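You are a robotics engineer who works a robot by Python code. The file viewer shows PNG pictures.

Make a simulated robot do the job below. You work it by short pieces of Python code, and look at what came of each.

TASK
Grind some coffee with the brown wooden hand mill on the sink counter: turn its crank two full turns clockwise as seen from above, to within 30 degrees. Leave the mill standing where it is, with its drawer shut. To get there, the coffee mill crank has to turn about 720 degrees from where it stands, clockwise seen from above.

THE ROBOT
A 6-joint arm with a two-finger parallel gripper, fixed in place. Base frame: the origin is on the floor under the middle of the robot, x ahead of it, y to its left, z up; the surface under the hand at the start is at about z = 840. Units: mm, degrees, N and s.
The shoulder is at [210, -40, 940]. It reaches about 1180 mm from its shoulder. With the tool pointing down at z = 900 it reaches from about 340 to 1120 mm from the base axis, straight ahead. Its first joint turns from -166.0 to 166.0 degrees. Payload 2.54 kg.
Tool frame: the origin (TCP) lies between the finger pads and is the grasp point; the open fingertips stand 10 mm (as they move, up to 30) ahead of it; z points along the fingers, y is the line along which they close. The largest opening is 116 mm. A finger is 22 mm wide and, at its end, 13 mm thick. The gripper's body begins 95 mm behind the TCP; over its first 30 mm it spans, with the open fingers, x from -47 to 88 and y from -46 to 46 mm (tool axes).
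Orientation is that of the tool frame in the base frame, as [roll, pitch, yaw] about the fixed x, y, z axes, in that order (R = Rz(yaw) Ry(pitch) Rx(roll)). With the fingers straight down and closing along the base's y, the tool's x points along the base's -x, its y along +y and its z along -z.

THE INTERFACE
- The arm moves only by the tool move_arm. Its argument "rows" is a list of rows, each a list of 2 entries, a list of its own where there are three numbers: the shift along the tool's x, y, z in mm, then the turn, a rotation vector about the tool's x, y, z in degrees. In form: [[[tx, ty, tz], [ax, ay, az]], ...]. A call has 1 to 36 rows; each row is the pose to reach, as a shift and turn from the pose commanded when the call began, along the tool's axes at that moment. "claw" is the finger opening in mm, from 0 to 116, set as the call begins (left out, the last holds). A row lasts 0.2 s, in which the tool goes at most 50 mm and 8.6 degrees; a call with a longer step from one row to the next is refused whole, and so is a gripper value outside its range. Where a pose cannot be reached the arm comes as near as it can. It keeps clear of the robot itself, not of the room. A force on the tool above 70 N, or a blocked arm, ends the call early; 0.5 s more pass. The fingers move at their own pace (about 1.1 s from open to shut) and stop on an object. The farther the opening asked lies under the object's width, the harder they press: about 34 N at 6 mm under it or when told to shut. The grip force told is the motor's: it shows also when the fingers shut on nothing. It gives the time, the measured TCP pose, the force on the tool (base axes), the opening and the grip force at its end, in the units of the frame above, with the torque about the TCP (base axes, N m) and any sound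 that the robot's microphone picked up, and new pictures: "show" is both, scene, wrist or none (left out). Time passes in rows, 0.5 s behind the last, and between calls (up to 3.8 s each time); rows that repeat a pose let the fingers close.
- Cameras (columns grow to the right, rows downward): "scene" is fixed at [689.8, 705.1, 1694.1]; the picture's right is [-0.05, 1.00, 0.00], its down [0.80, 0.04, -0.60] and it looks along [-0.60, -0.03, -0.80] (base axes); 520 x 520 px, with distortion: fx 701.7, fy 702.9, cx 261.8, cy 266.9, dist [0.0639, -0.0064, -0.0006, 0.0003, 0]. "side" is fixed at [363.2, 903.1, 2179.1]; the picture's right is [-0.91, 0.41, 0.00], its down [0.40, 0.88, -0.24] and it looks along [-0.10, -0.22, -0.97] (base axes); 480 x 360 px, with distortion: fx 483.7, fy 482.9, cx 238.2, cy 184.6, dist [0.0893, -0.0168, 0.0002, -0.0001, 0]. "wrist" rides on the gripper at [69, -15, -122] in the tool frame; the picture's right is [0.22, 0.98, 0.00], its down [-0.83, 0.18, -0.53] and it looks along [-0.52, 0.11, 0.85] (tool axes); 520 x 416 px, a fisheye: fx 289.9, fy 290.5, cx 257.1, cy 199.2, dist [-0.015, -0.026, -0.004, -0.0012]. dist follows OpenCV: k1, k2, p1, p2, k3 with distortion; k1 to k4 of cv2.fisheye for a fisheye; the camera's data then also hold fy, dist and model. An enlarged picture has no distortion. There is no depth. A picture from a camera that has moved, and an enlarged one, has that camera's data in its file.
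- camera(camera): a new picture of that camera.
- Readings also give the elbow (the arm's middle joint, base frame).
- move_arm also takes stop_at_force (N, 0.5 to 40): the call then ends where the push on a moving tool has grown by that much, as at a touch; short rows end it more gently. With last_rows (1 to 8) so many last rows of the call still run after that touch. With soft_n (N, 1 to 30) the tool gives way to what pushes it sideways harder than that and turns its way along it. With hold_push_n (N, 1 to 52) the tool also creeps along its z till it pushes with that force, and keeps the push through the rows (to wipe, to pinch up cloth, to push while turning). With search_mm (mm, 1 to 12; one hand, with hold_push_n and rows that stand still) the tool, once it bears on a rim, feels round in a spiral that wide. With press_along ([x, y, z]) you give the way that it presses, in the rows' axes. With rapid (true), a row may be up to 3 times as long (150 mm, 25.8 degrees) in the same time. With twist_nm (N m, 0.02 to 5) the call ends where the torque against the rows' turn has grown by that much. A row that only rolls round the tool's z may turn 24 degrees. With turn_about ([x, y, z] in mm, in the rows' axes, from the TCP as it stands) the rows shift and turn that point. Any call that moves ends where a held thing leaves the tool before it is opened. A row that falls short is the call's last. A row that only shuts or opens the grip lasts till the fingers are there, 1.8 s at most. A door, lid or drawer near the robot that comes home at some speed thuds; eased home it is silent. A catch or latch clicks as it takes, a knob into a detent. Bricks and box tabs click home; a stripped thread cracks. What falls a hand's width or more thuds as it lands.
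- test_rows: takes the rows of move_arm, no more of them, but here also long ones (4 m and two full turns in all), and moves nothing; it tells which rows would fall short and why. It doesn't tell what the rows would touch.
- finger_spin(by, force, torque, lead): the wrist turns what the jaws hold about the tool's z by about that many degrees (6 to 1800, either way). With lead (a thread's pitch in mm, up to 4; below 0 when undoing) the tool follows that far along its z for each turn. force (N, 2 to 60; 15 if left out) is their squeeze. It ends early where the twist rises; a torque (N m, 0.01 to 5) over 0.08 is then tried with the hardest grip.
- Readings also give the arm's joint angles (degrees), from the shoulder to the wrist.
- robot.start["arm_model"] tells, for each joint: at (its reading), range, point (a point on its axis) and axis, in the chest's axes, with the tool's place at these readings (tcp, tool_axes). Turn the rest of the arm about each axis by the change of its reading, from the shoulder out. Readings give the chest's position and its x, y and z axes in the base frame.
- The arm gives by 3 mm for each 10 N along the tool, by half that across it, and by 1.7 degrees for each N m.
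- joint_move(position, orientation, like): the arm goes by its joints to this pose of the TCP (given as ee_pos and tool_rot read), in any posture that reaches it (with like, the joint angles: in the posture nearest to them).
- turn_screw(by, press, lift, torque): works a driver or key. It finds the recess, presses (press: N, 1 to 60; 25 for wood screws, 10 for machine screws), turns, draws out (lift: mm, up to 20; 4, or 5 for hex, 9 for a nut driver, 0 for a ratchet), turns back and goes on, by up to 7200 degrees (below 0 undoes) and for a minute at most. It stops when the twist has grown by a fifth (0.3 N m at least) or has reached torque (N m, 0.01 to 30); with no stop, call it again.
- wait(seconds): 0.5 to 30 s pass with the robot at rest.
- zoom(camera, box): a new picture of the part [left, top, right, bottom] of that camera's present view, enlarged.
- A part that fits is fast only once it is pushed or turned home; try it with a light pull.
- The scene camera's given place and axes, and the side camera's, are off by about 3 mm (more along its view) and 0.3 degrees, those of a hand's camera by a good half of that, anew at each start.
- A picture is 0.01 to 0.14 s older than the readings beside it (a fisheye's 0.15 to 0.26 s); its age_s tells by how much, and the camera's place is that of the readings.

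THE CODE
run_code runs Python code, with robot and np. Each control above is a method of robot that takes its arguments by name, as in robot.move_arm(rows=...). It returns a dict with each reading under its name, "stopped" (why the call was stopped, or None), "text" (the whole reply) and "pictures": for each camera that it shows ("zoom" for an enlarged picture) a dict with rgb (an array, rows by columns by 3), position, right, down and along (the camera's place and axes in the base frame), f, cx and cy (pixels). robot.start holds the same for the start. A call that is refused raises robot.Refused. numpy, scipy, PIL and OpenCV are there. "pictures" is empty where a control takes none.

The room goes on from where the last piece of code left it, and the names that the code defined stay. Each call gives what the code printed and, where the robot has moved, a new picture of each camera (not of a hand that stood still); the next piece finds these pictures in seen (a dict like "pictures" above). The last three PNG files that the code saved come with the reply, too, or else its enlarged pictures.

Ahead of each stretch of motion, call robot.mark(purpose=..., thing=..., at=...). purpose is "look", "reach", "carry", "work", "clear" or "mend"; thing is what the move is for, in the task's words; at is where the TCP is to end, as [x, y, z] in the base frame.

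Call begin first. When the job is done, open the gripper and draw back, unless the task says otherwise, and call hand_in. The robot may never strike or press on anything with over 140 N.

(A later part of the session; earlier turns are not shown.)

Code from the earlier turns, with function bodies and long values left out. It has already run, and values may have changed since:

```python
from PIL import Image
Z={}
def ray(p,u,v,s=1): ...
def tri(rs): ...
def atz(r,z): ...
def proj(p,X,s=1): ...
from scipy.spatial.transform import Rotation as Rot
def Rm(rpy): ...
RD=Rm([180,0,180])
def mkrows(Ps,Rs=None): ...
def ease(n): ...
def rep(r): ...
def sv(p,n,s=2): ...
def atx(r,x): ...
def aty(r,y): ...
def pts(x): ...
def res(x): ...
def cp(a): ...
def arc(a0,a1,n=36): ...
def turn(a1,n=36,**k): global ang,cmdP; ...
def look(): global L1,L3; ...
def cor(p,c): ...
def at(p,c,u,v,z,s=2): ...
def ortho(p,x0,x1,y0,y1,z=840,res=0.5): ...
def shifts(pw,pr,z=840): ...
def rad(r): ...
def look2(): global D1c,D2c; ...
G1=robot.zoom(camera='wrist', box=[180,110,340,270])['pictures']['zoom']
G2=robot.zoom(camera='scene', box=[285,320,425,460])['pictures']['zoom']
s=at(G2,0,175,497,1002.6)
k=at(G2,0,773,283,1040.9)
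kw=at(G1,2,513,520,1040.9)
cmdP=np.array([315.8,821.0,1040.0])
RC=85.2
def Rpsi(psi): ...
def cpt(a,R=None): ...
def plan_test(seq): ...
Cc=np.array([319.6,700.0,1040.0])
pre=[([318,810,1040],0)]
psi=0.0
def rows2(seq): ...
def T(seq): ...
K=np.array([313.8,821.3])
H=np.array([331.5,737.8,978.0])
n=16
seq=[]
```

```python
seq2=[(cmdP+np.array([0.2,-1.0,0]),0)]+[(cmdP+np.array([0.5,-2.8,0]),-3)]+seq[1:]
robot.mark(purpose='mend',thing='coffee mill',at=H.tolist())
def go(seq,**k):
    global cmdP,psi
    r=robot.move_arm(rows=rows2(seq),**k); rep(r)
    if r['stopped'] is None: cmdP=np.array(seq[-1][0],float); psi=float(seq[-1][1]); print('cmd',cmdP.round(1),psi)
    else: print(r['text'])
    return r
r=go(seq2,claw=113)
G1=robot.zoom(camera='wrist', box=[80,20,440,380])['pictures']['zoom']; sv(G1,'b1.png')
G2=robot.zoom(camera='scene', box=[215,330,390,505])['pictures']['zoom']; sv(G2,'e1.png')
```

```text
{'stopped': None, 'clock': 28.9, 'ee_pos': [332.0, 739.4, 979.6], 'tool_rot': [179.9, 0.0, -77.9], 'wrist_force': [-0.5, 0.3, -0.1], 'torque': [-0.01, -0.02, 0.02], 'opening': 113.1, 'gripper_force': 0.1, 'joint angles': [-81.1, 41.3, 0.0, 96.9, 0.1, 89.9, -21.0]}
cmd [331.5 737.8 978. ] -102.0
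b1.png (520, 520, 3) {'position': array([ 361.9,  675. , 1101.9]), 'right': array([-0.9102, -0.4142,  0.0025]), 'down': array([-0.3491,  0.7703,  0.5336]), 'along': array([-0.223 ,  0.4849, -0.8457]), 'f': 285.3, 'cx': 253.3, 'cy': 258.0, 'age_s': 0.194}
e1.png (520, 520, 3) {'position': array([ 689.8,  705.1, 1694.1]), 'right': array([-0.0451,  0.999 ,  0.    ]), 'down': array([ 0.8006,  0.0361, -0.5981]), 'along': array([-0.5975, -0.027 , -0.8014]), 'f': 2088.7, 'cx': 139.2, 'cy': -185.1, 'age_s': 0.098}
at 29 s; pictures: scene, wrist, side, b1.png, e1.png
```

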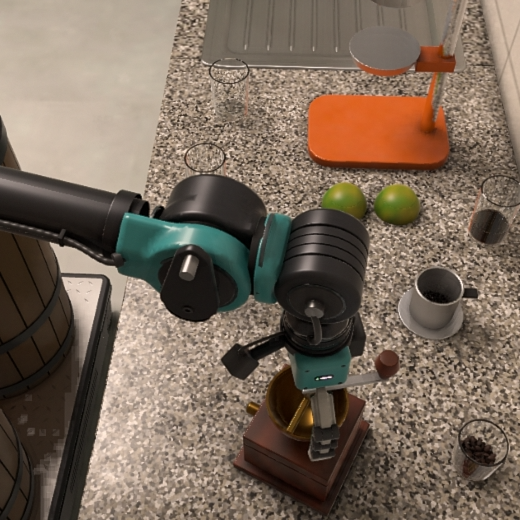

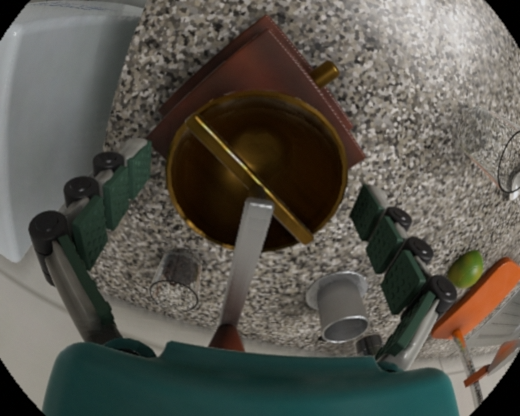

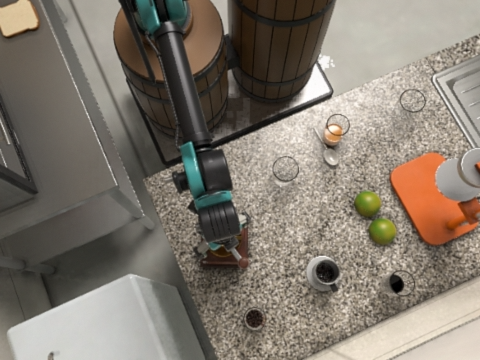

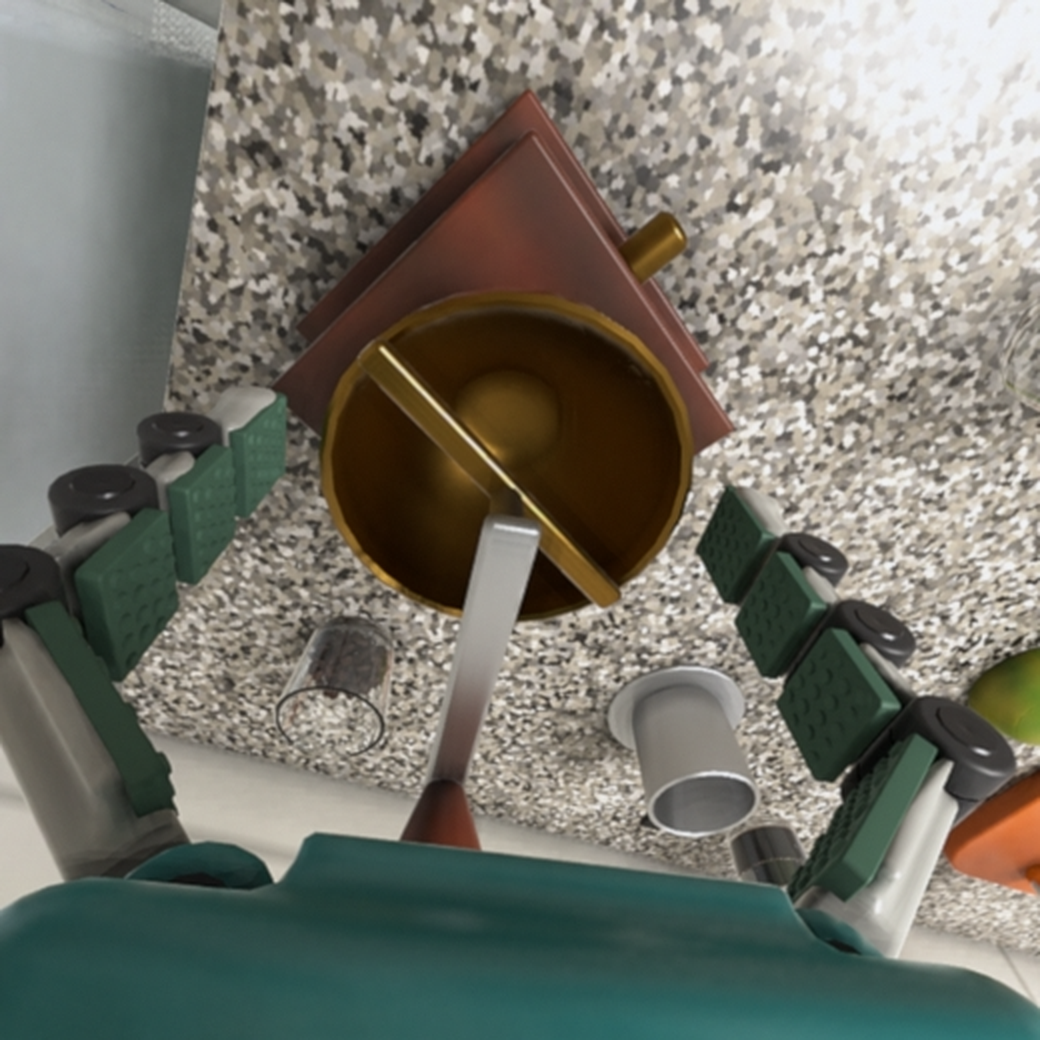

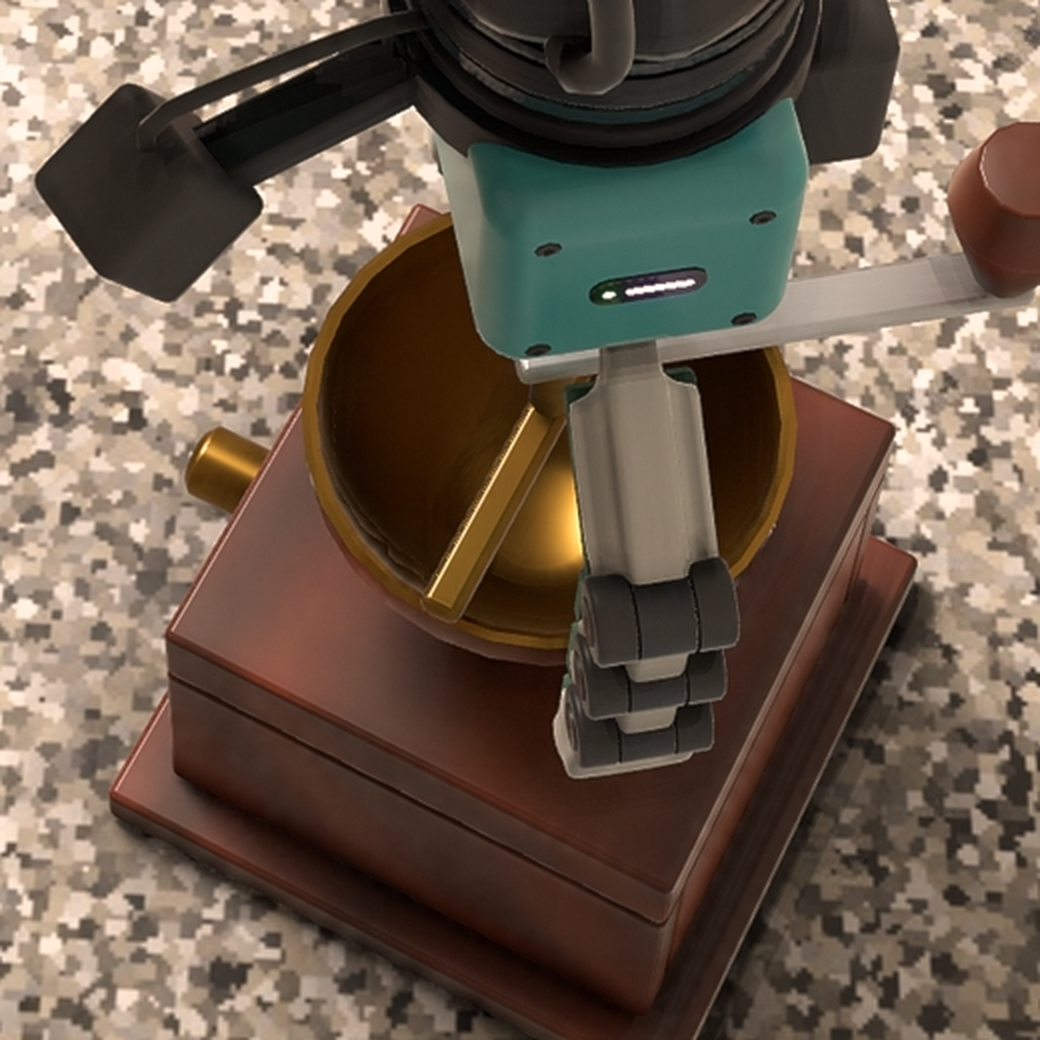

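```python
cmdP=np.array([332.0,739.2,979.2])
g=np.array([331.7,737.8,977.5])
r=go([(g,-102)]*5,claw=86)
G1=robot.zoom(camera='wrist', box=[80,20,440,380])['pictures']['zoom']; sv(G1,'b1.png')
G2=robot.zoom(camera='scene', box=[215,330,390,505])['pictures']['zoom']; sv(G2,'e1.png')
```

```text
{'stopped': None, 'clock': 30.4, 'ee_pos': [332.4, 736.7, 978.2], 'tool_rot': [179.9, -0.1, -78.0], 'wrist_force': [1.4, 0.2, 2.9], 'torque': [0.0, 0.05, 0.18], 'opening': 92.4, 'gripper_force': 33.3, 'joint angles': [-81.1, 41.2, 0.0, 97.3, 0.1, 90.0, -21.0]}
cmd [331.7 737.8 977.5] -102.0
b1.png (520, 520, 3) {'position': array([ 362.3,  672.8, 1099.8]), 'right': array([-0.9103, -0.4139,  0.0022]), 'down': array([-0.3488,  0.77  ,  0.5342]), 'along': array([-0.2228,  0.4856, -0.8454]), 'f': 285.3, 'cx': 253.3, 'cy': 258.0, 'age_s': 0.198}
e1.png (520, 520, 3) {'position': array([ 689.8,  705.1, 1694.1]), 'right': array([-0.0451,  0.999 ,  0.    ]), 'down': array([ 0.8006,  0.0361, -0.5981]), 'along': array([-0.5975, -0.027 , -0.8014]), 'f': 2088.7, 'cx': 139.2, 'cy': -185.1, 'age_s': 0.069}
at 30 s; pictures: scene, wrist, side, b1.png, e1.png
```

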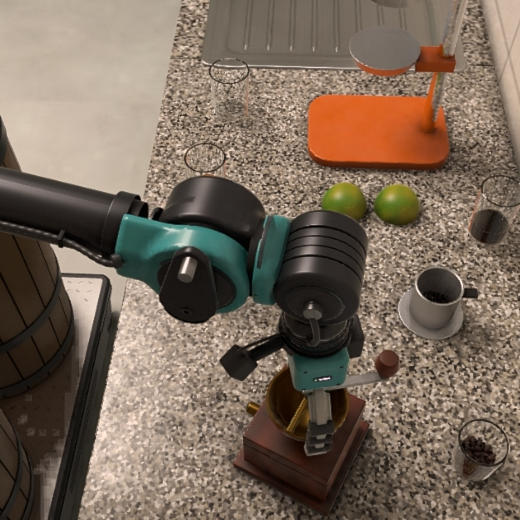

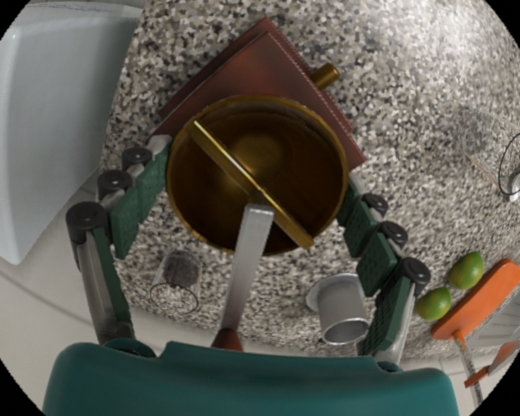

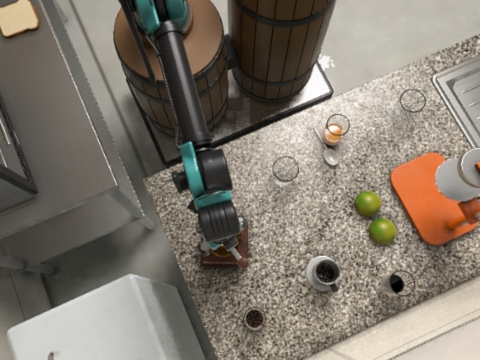

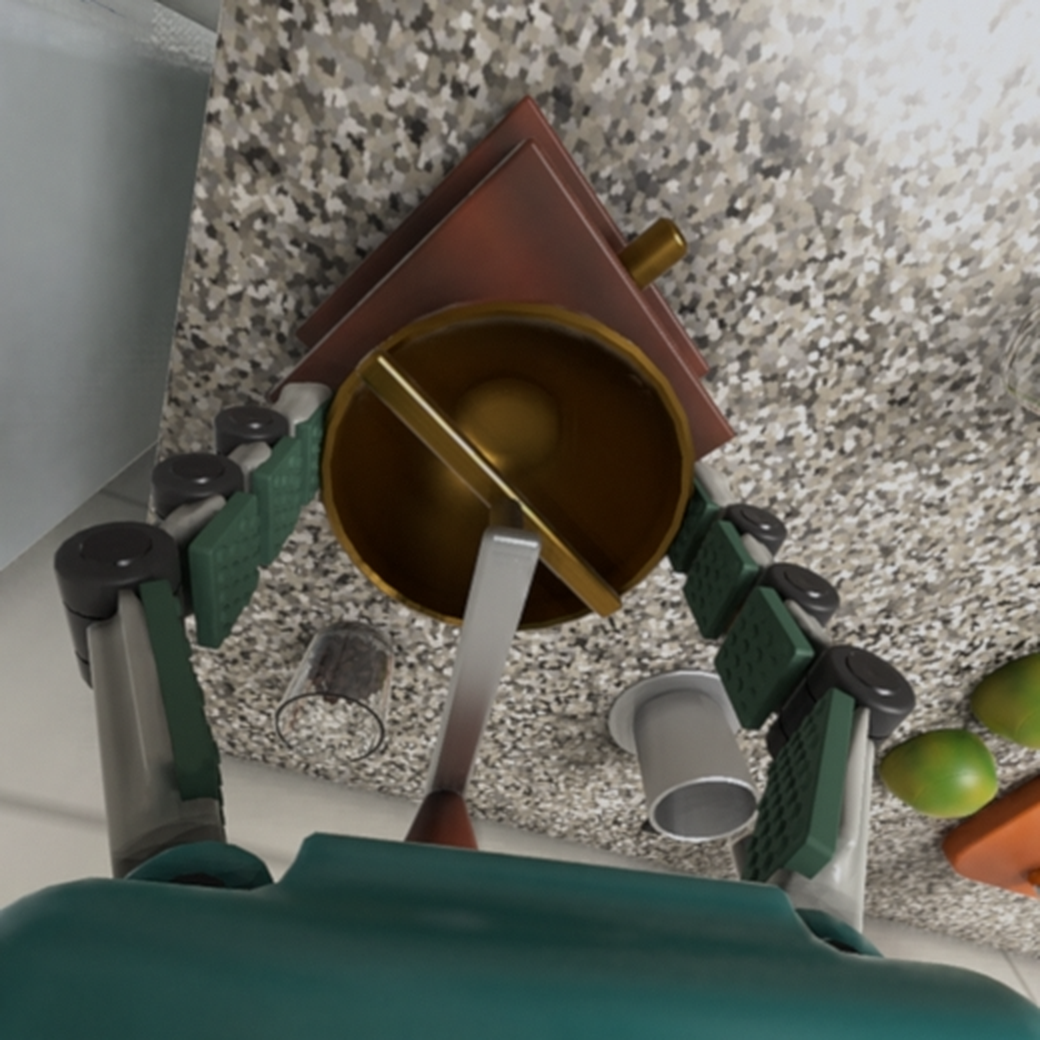

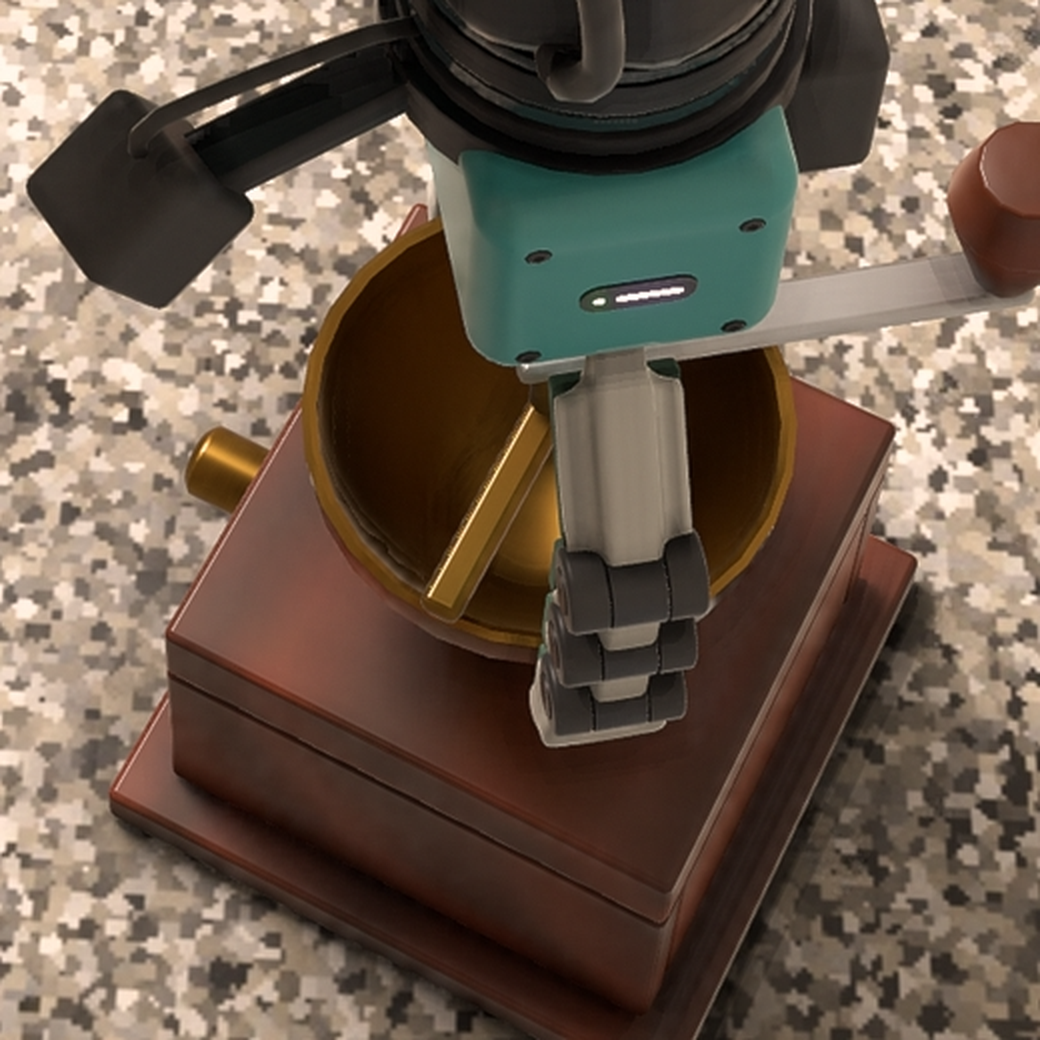

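```python
g=cmdP+np.array([-12.1,-38.3,1.0])
robot.mark(purpose='mend',thing='coffee mill',at=g.tolist())
p0=cmdP.copy()
seq=[(np.r_[(p0+(g-p0)*s)[:2],g[2]],-102-25.8*s) for s in ease(10)]
r=go(seq)
G2=robot.zoom(camera='scene', box=[190,335,355,500])['pictures']['zoom']
Image.fromarray(np.hstack([Z['scene']['rgb'],G2['rgb']])).resize((1560,780),Image.LANCZOS).save('e1.png')
```

```text
{'stopped': None, 'clock': 32.7, 'ee_pos': [318.9, 699.6, 977.5], 'tool_rot': [179.9, 0.2, -52.5], 'wrist_force': [-0.2, 2.8, -0.5], 'torque': [-0.46, 0.47, -0.19], 'opening': 92.4, 'gripper_force': 32.7, 'joint angles': [-81.6, 35.5, 0.0, 101.3, 0.2, 90.0, -45.8]}
cmd [319.6 699.5 978.5] -127.8
at 33 s; pictures: scene, wrist, side, e1.png
```

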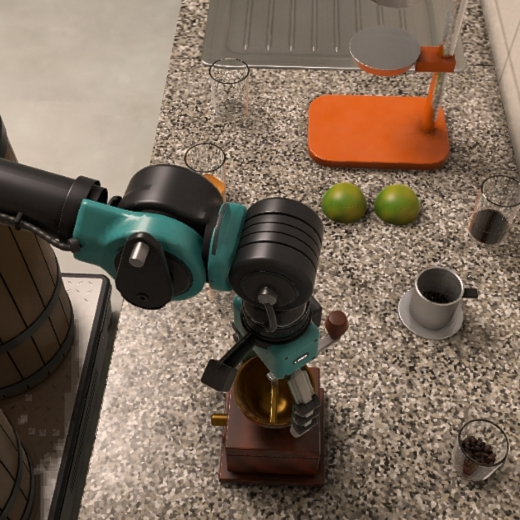

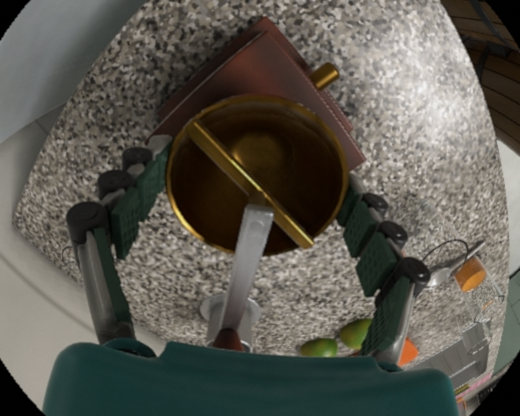

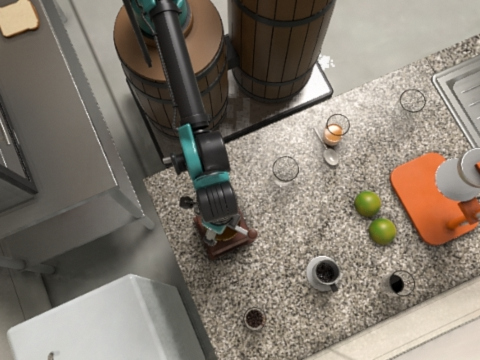

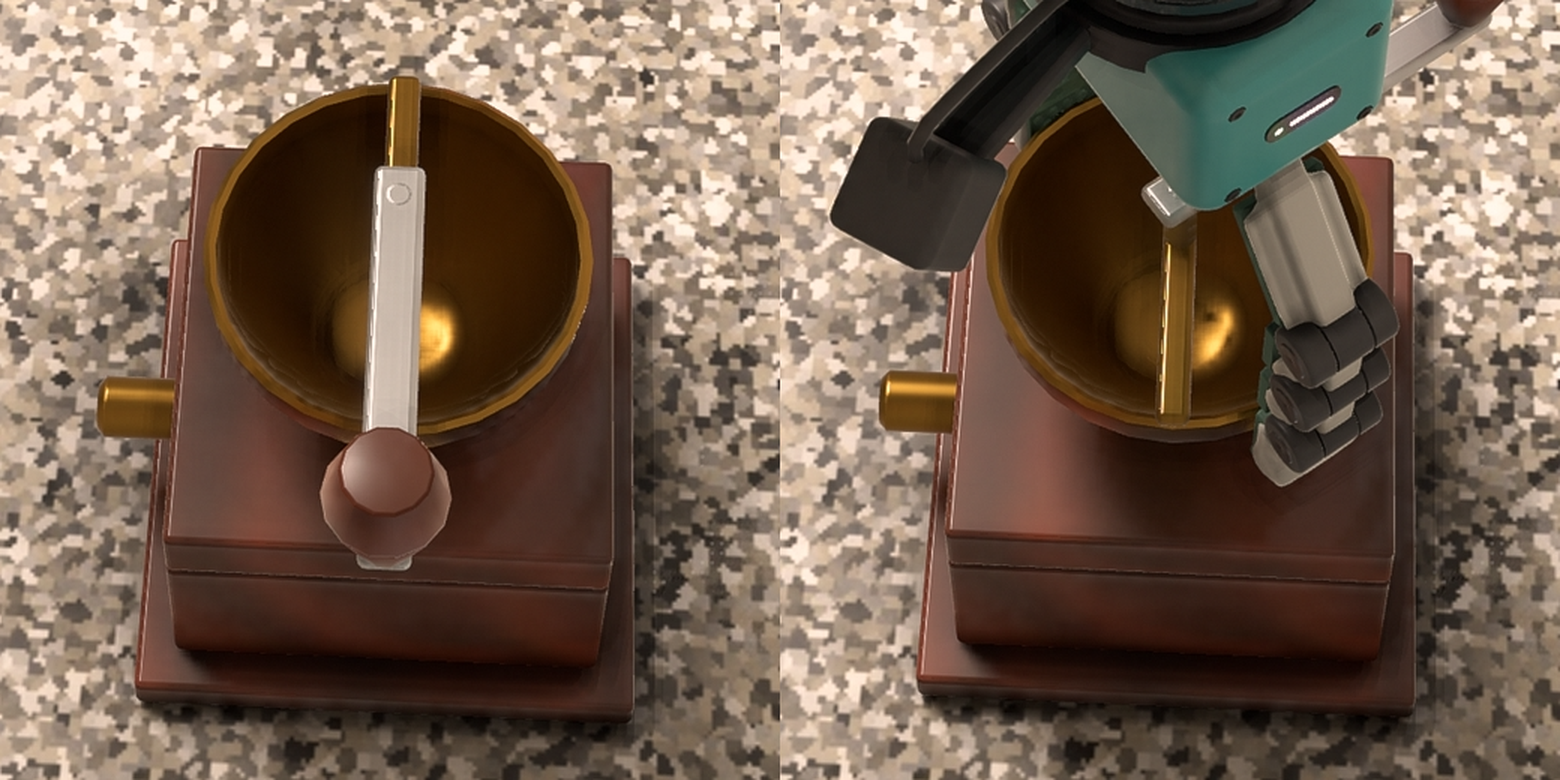

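```python
Cc=np.array([318.0,700.0,1040.0]); RC=85.2; ang=232.2
Kp=cpt(ang)
robot.mark(purpose='reach',thing='coffee mill crank knob',at=Kp.tolist())
p0=cmdP.copy(); d=Kp-p0
def pp(s,z): return np.r_[(p0+d*s)[:2],z]
seq=[(pp(0,978.5),-127.8),(pp(0,979),-127.8),(pp(0,985),-127.8),(pp(0.03,999),-127.8),(pp(0.12,1015),-127.8),(pp(0.27,1029),-127.8)]
r=go(seq,claw=104)
if r['stopped'] is None:
    seq=[(pp(0.42,1036),-127.8),(pp(0.6,1039.5),-126.5),(pp(0.78,1040),-123),(pp(0.93,1040),-118),(pp(1,1040),-114)]
    r=go(seq,claw=42)
G1=robot.zoom(camera='wrist', box=[180,110,340,270])['pictures']['zoom']; sv(G1,'b1.png')
G2=robot.zoom(camera='scene', box=[190,335,355,500])['pictures']['zoom']
Image.fromarray(np.hstack([Z['scene']['rgb'],G2['rgb']])).resize((1560,780),Image.LANCZOS).save('e1.png')
```

```text
{'stopped': None, 'clock': 35.6, 'ee_pos': [304.9, 717.4, 1030.0], 'tool_rot': [-179.8, -0.2, -52.1], 'wrist_force': [0.1, 0.8, -0.7], 'torque': [-0.01, 0.0, 0.03], 'opening': 103.4, 'gripper_force': 0.0, 'joint angles': [-83.0, 36.7, 0.0, 92.9, -0.2, 89.8, -44.9]}
cmd [ 305.1  717.8 1029. ] -127.8
{'stopped': None, 'clock': 37.1, 'ee_pos': [262.3, 767.1, 1038.9], 'tool_rot': [-179.7, -0.1, -65.8], 'wrist_force': [-0.3, 0.1, -0.1], 'torque': [0.01, -0.02, 0.01], 'opening': 42.4, 'gripper_force': 0.1, 'joint angles': [-86.3, 44.4, 0.0, 85.9, -0.2, 89.7, -27.9]}
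cmd [ 265.8  767.3 1040. ] -114.0
b1.png (520, 520, 3) {'position': array([ 305.4,  711.2, 1161.1]), 'right': array([-0.8031, -0.5958, -0.0047]), 'down': array([-0.5056,  0.6774,  0.5343]), 'along': array([-0.3152,  0.4315, -0.8452]), 'f': 884.6, 'cx': 249.7, 'cy': 291.3, 'age_s': 0.201}
at 37 s; pictures: scene, wrist, side, b1.png, e1.png
```

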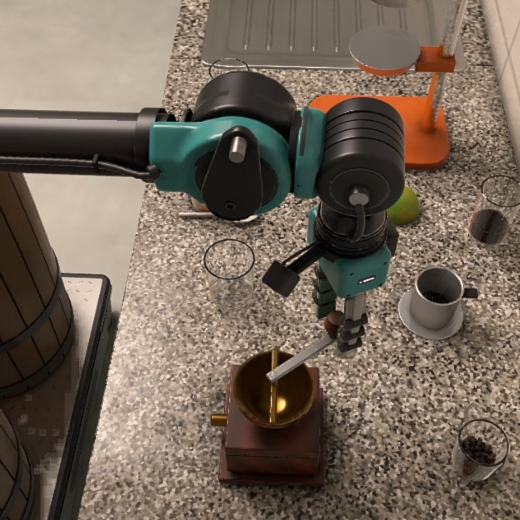

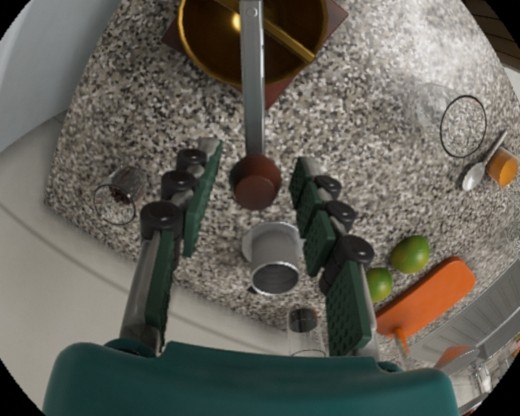

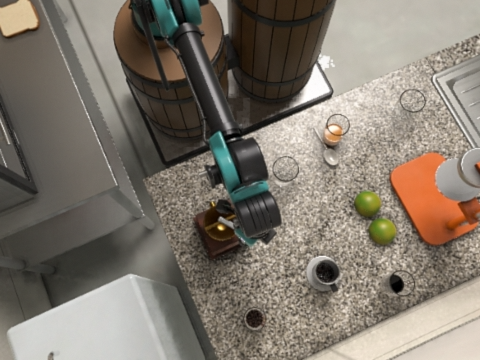

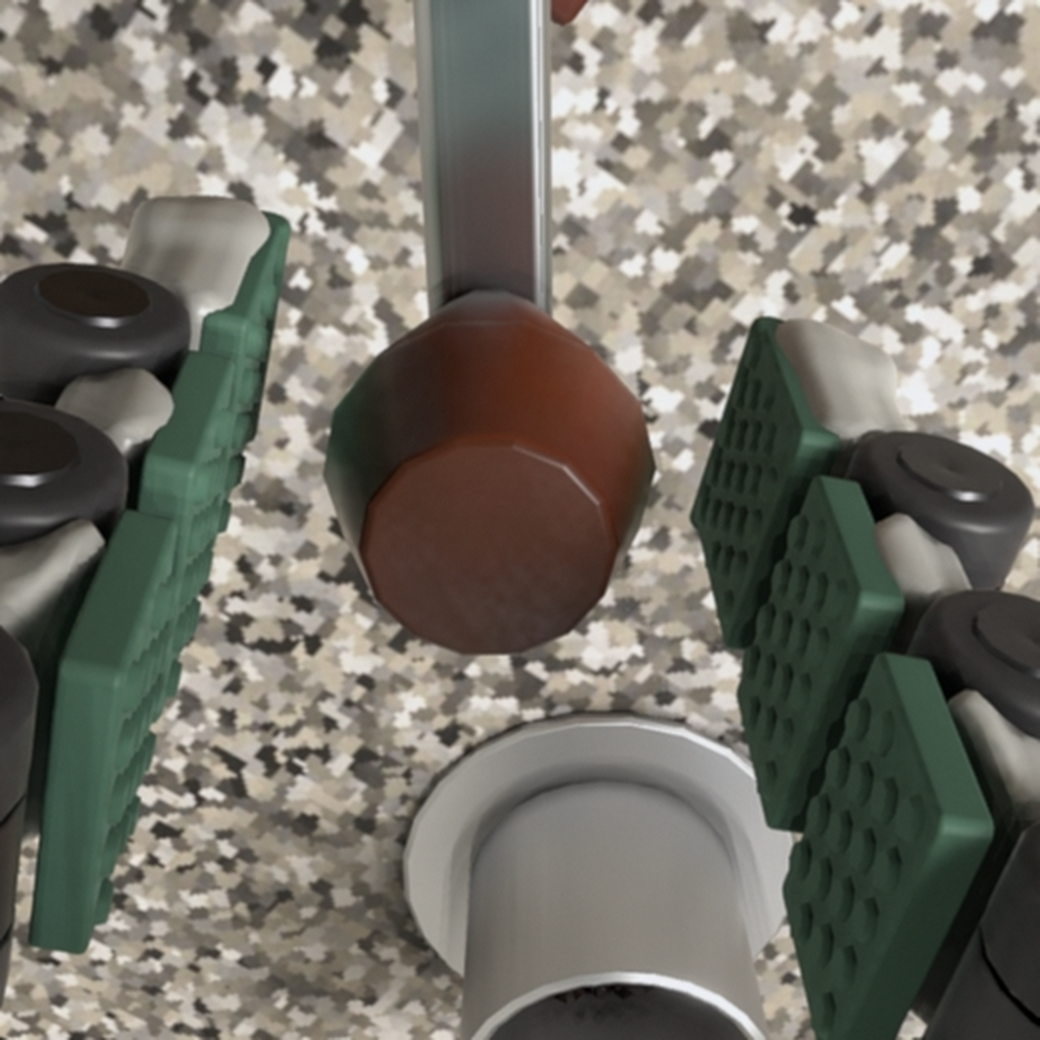

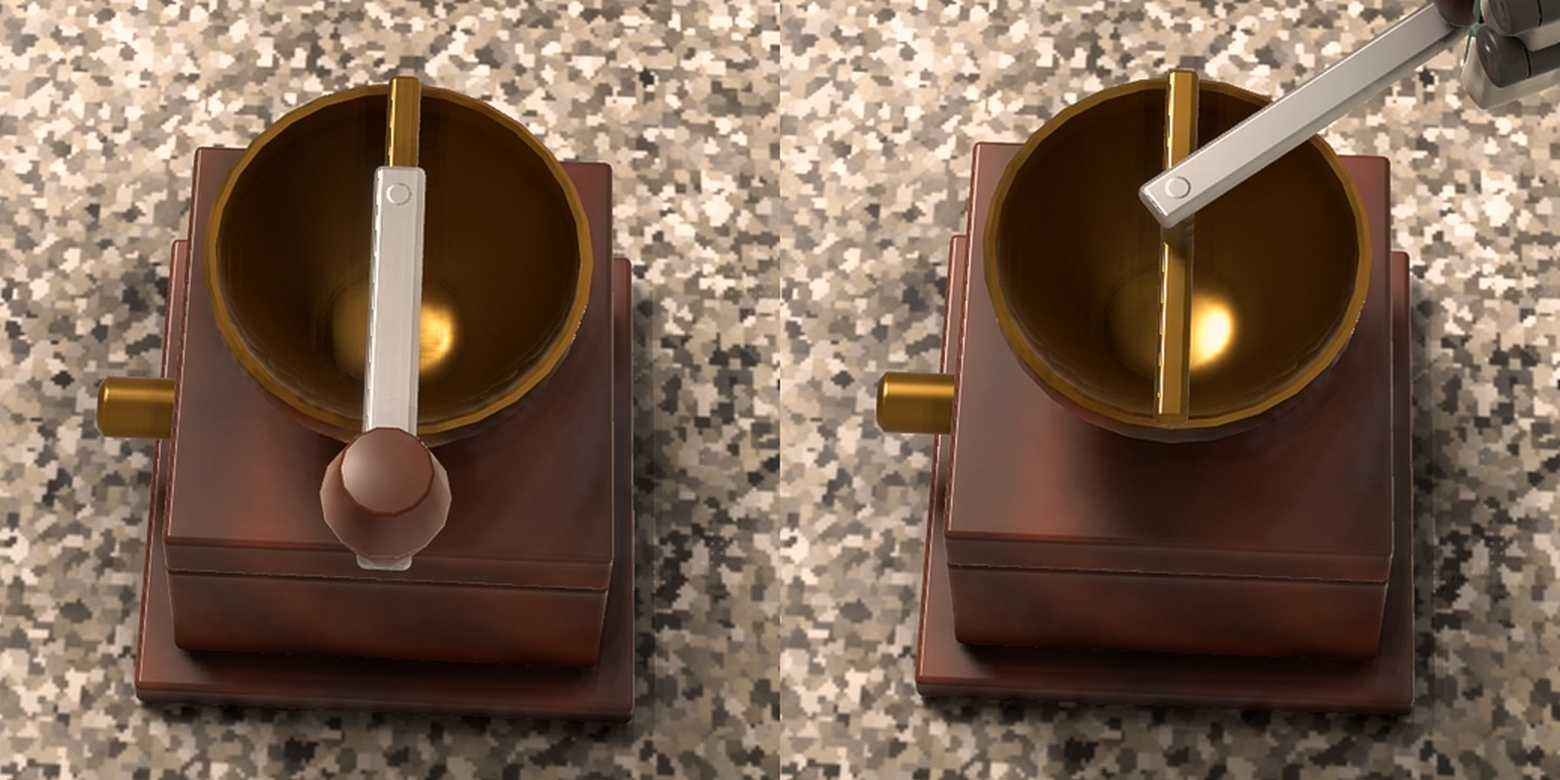

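```python
Cc[2]=1041.0
def stroke(a1,p1,n,**k):
    global ang
    A=arc(ang,a1,n); seq=[(cpt(a),psi+(p1-psi)*(a-ang)/(a1-ang)) for a in A]
    r=go(seq,**k)
    if r['stopped'] is None: ang=a1
    rad(r); return r
def cmp():
    global G1,G2
    G1=robot.zoom(camera='wrist', box=[180,110,340,270])['pictures']['zoom']; Image.fromarray(G1['rgb']).save('b1.png')
    G2=robot.zoom(camera='scene', box=[190,335,355,500])['pictures']['zoom']
    Image.fromarray(np.hstack([Z['scene']['rgb'],G2['rgb']])).resize((1560,780),Image.LANCZOS).save('e1.png')
robot.mark(purpose='work',thing='coffee mill crank',at=cpt(456).tolist())
r=stroke(325,-114+195*(325-232.2)/(456-232.2),15,claw=32); cmp()
```

```text
{'stopped': None, 'clock': 40.3, 'ee_pos': [388.0, 748.1, 1041.9], 'tool_rot': [179.8, 0.1, -146.9], 'wrist_force': [-0.9, 0.6, -1.2], 'torque': [0.04, 0.02, -0.04], 'opening': 32.3, 'gripper_force': 0.5, 'joint angles': [-77.3, 44.4, 0.0, 85.4, 0.1, 89.7, 44.1]}
cmd [ 387.8  748.9 1041. ] -33.142091152815
F outward on mill 0.4 tangential 1.0 down -1.2
at 40 s; pictures: scene, wrist, side, b1.png, e1.png
```

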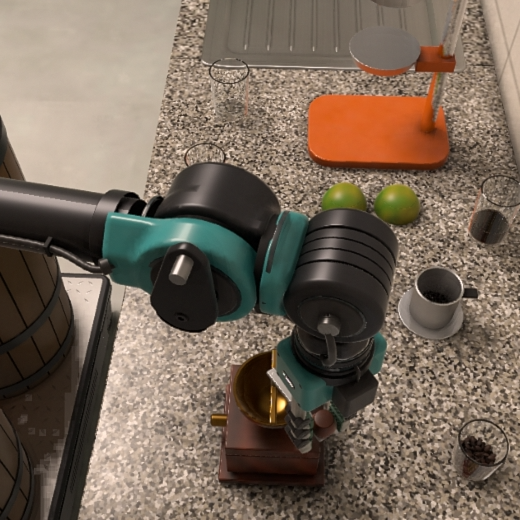

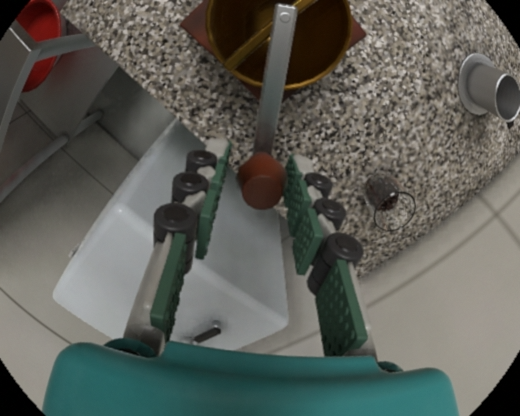

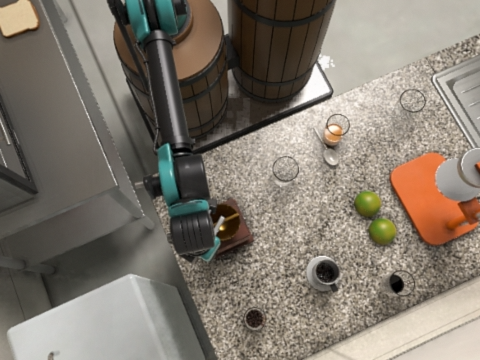

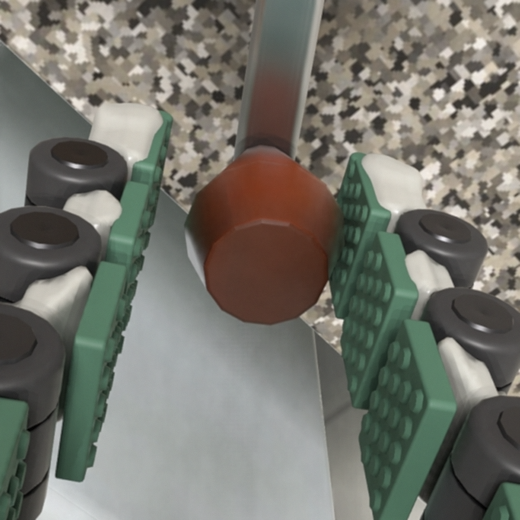

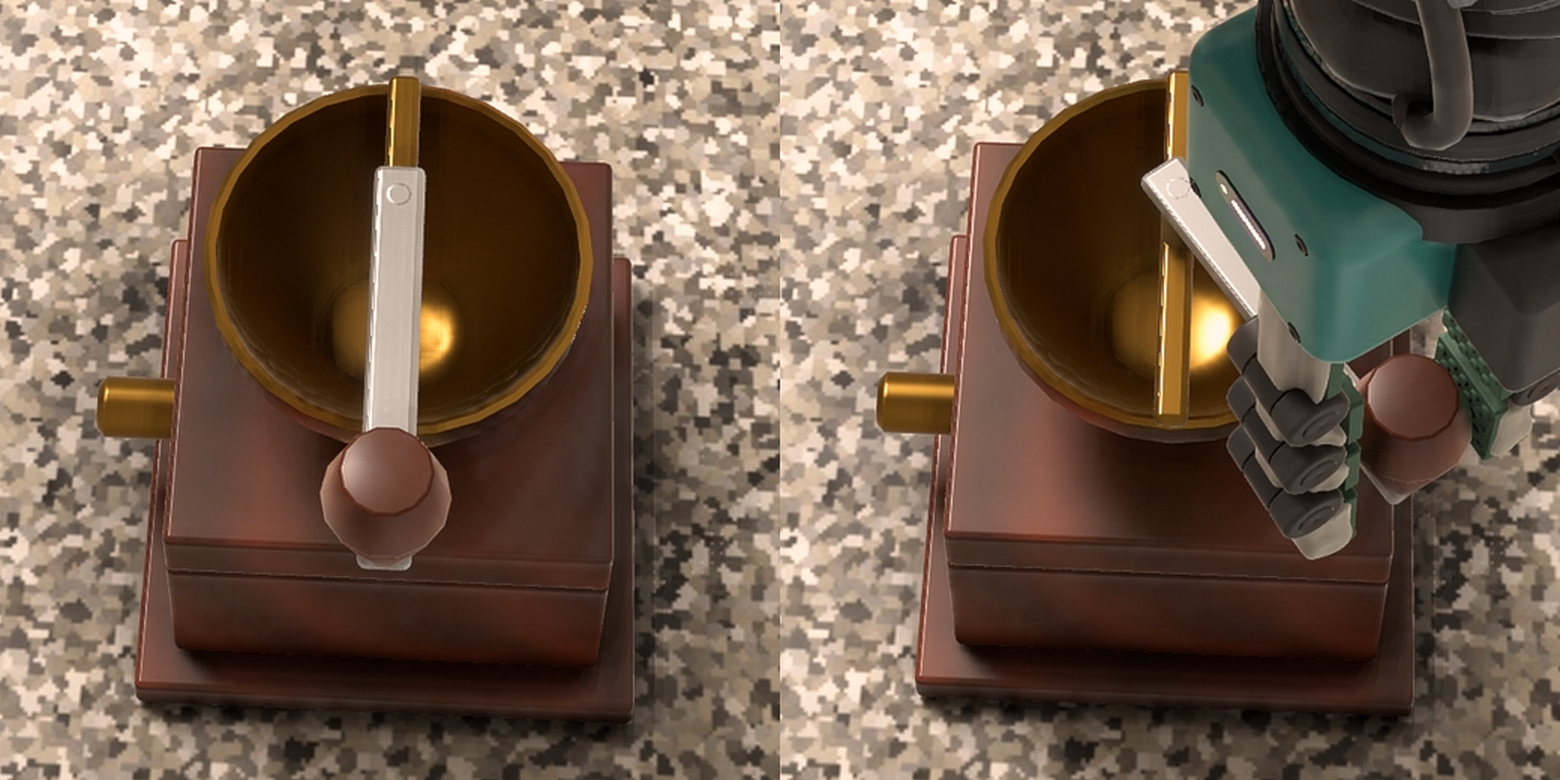

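```python
r=stroke(457,82,19); cmp()
print(T([(cpt(455.5),82-330*s) for s in np.linspace(0,1,15)[1:]]))
```

```text
{'stopped': None, 'clock': 44.4, 'ee_pos': [305.7, 614.2, 1040.6], 'tool_rot': [179.8, 0.3, 98.5], 'wrist_force': [0.3, 0.9, -0.6], 'torque': [0.02, 0.01, -0.02], 'opening': 32.3, 'gripper_force': 0.6, 'joint angles': [-81.7, 22.5, 0.0, 99.3, -0.3, 90.1, 163.3]}
cmd [ 307.6  615.4 1041. ] 82.0
F outward on mill 0.9 tangential 0.2 down -0.6
every row is in reach
at 44 s; pictures: scene, wrist, side, b1.png, e1.png
```

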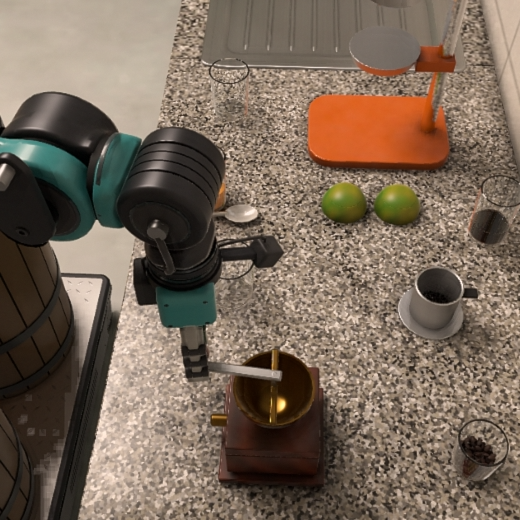

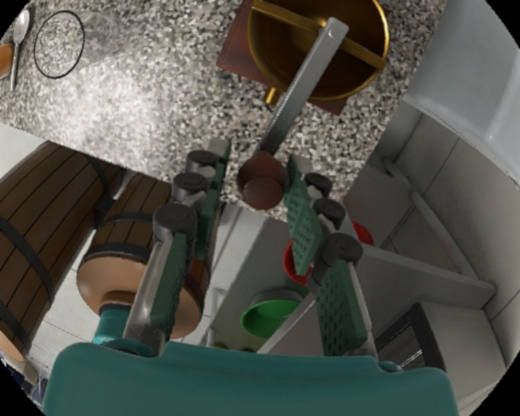

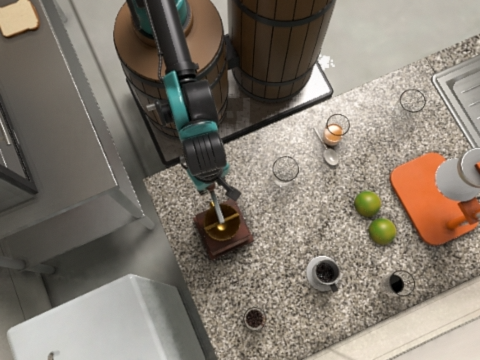

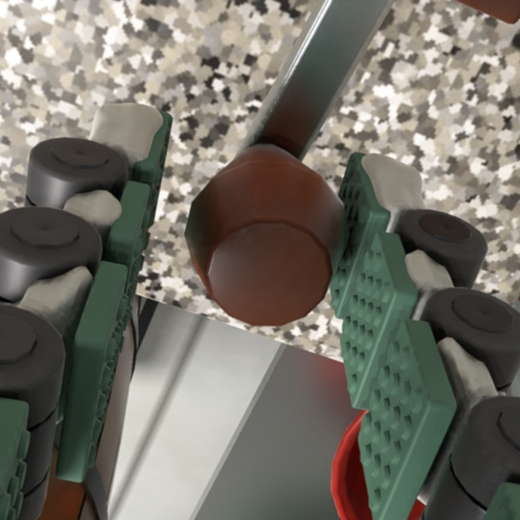

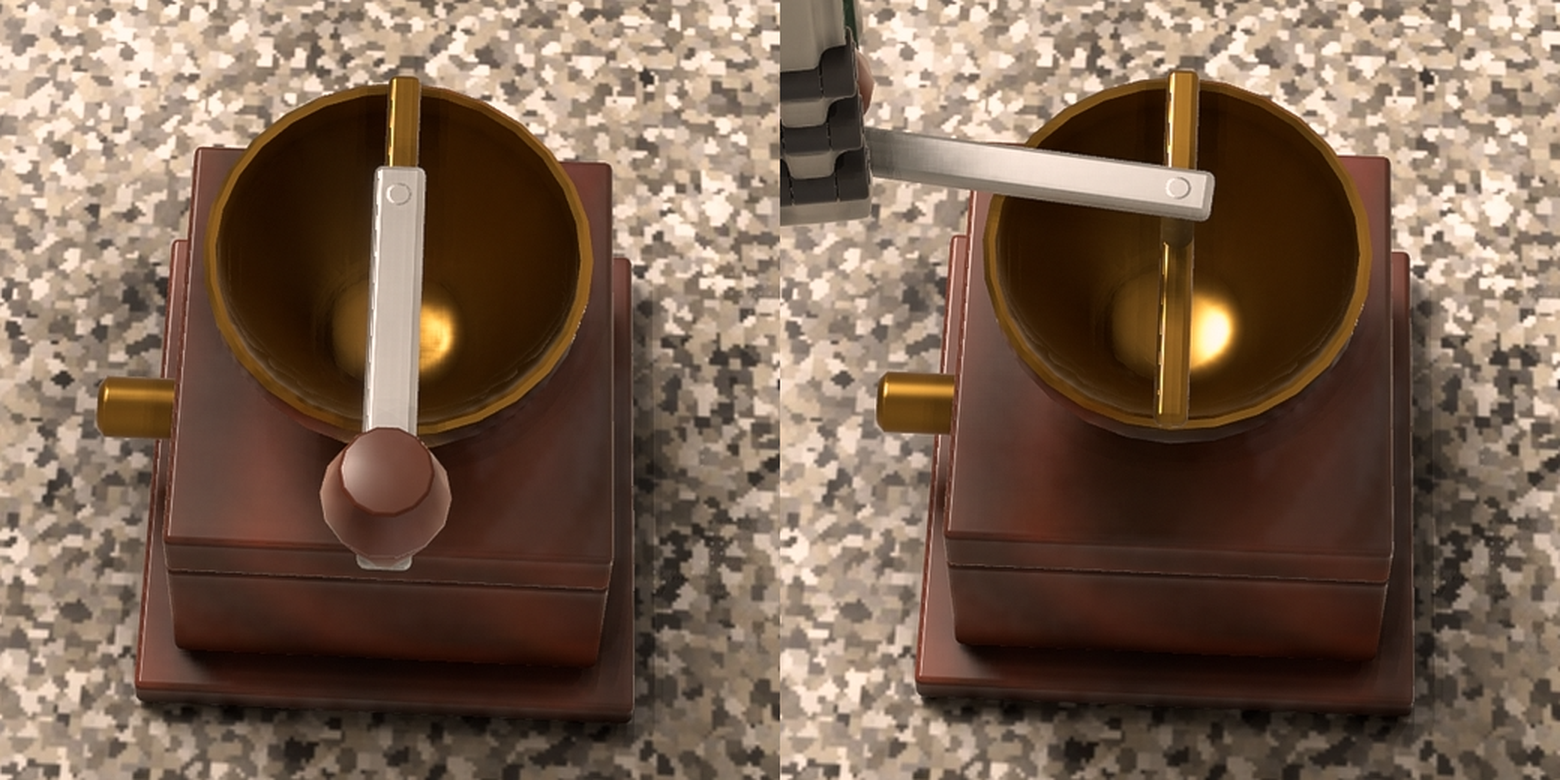

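```python
ang=455.6; Kp=cpt(ang)
robot.mark(purpose='reach',thing='coffee mill crank knob',at=Kp.tolist())
st=np.array([4,14]+[23]*13+[13.]); st*=330/st.sum(); print(st.max())
seq=[(Kp,82-a) for a in np.cumsum(st)]
r=go(seq,claw=42); cmp()
```

```text
23.0
{'stopped': None, 'clock': 48.1, 'ee_pos': [309.2, 614.8, 1041.3], 'tool_rot': [-179.9, 0.1, 68.3], 'wrist_force': [0.0, -0.2, -0.3], 'torque': [0.0, 0.0, 0.0], 'opening': 42.4, 'gripper_force': 0.1, 'joint angles': [-81.4, 22.6, 0.0, 99.1, 0.1, 90.0, -166.8]}
cmd [ 309.7  615.2 1041. ] -248.0
at 48 s; pictures: scene, wrist, side, b1.png, e1.png
```

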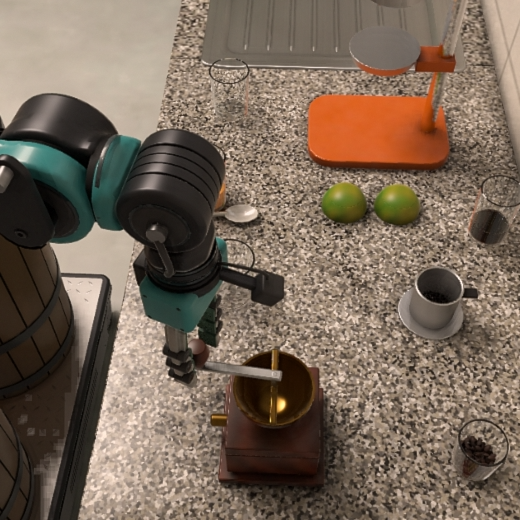

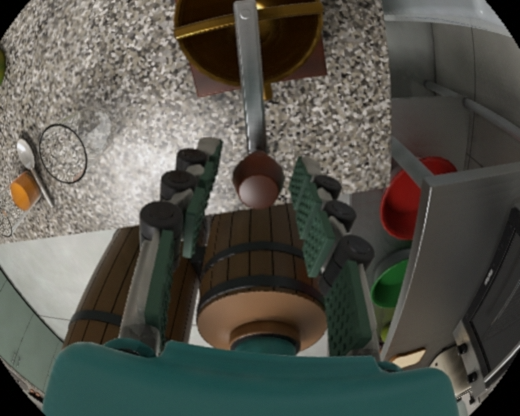

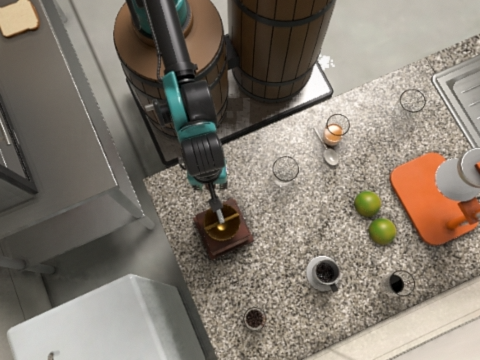

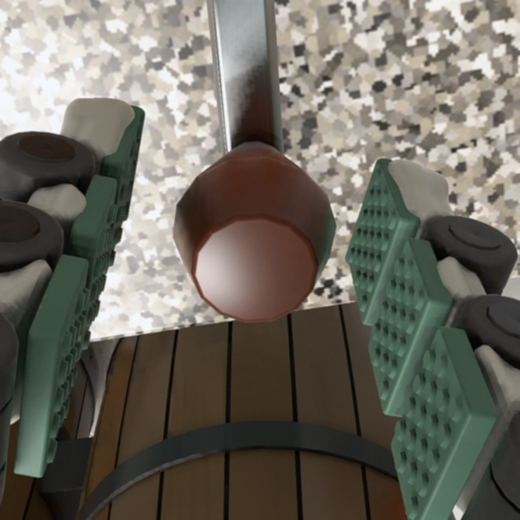

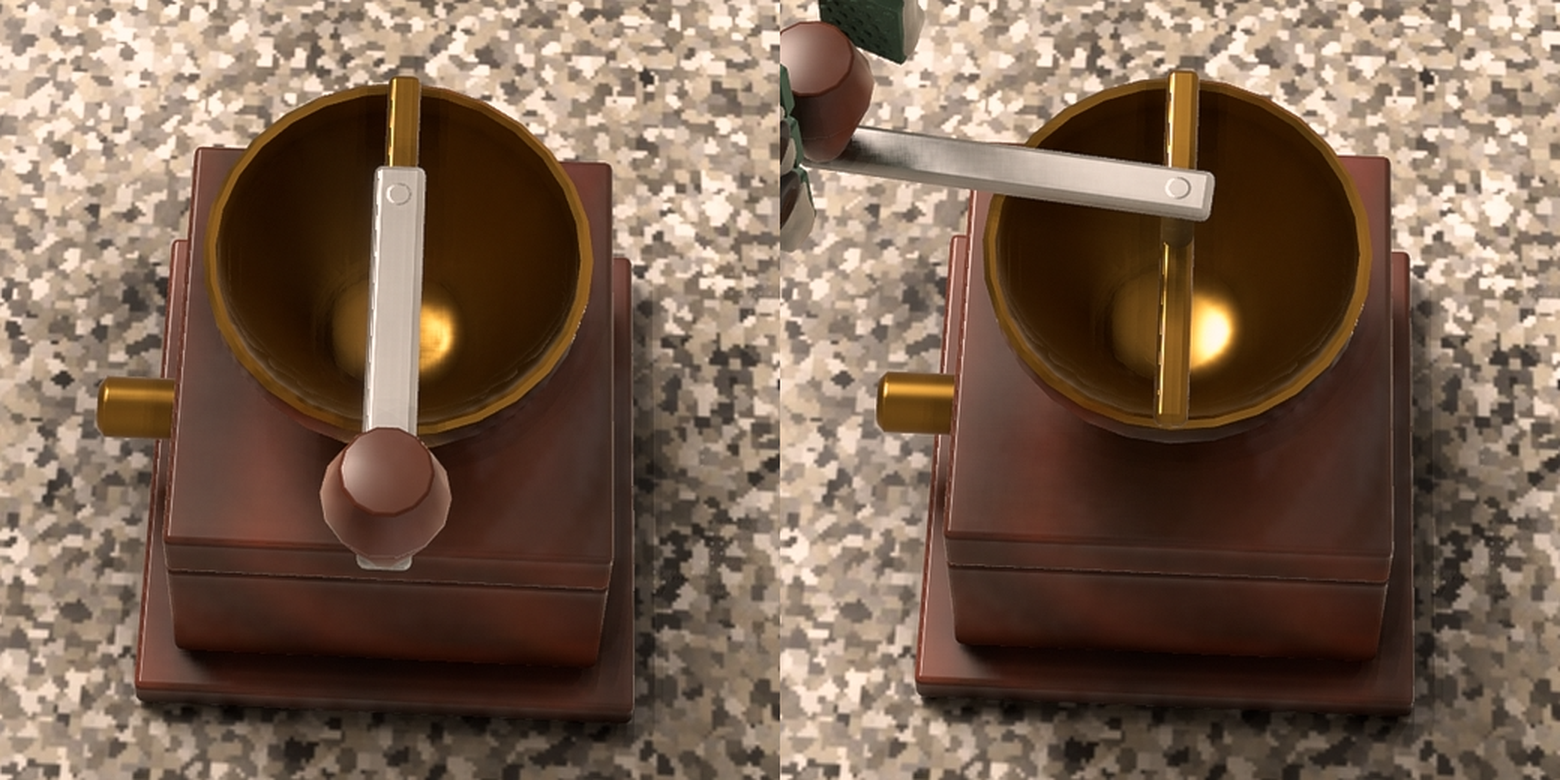

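```python
A=arc(ang,721.3,36); seq=[(cpt(a),psi+(0-psi)*(a-ang)/(721.3-ang)) for a in A]
t=T(seq); print(t)
if t.startswith('every'):
    robot.mark(purpose='work',thing='coffee mill crank',at=cpt(721.3).tolist())
    r=stroke(721.3,0,36,claw=32); cmp()
```

```text
every row is in reach
{'stopped': None, 'clock': 55.8, 'ee_pos': [402.7, 697.5, 1040.3], 'tool_rot': [179.9, -0.2, -179.8], 'wrist_force': [0.4, 0.4, 0.1], 'torque': [0.04, -0.02, 0.02], 'opening': 32.4, 'gripper_force': 0.5, 'joint angles': [-75.3, 36.4, 0.0, 91.5, 0.2, 89.9, 75.1]}
cmd [ 403.2  698.1 1041. ] -2.842170943040401e-14
F outward on mill -0.4 tangential 0.4 down 0.1
at 56 s; pictures: scene, wrist, side, b1.png, e1.png
```

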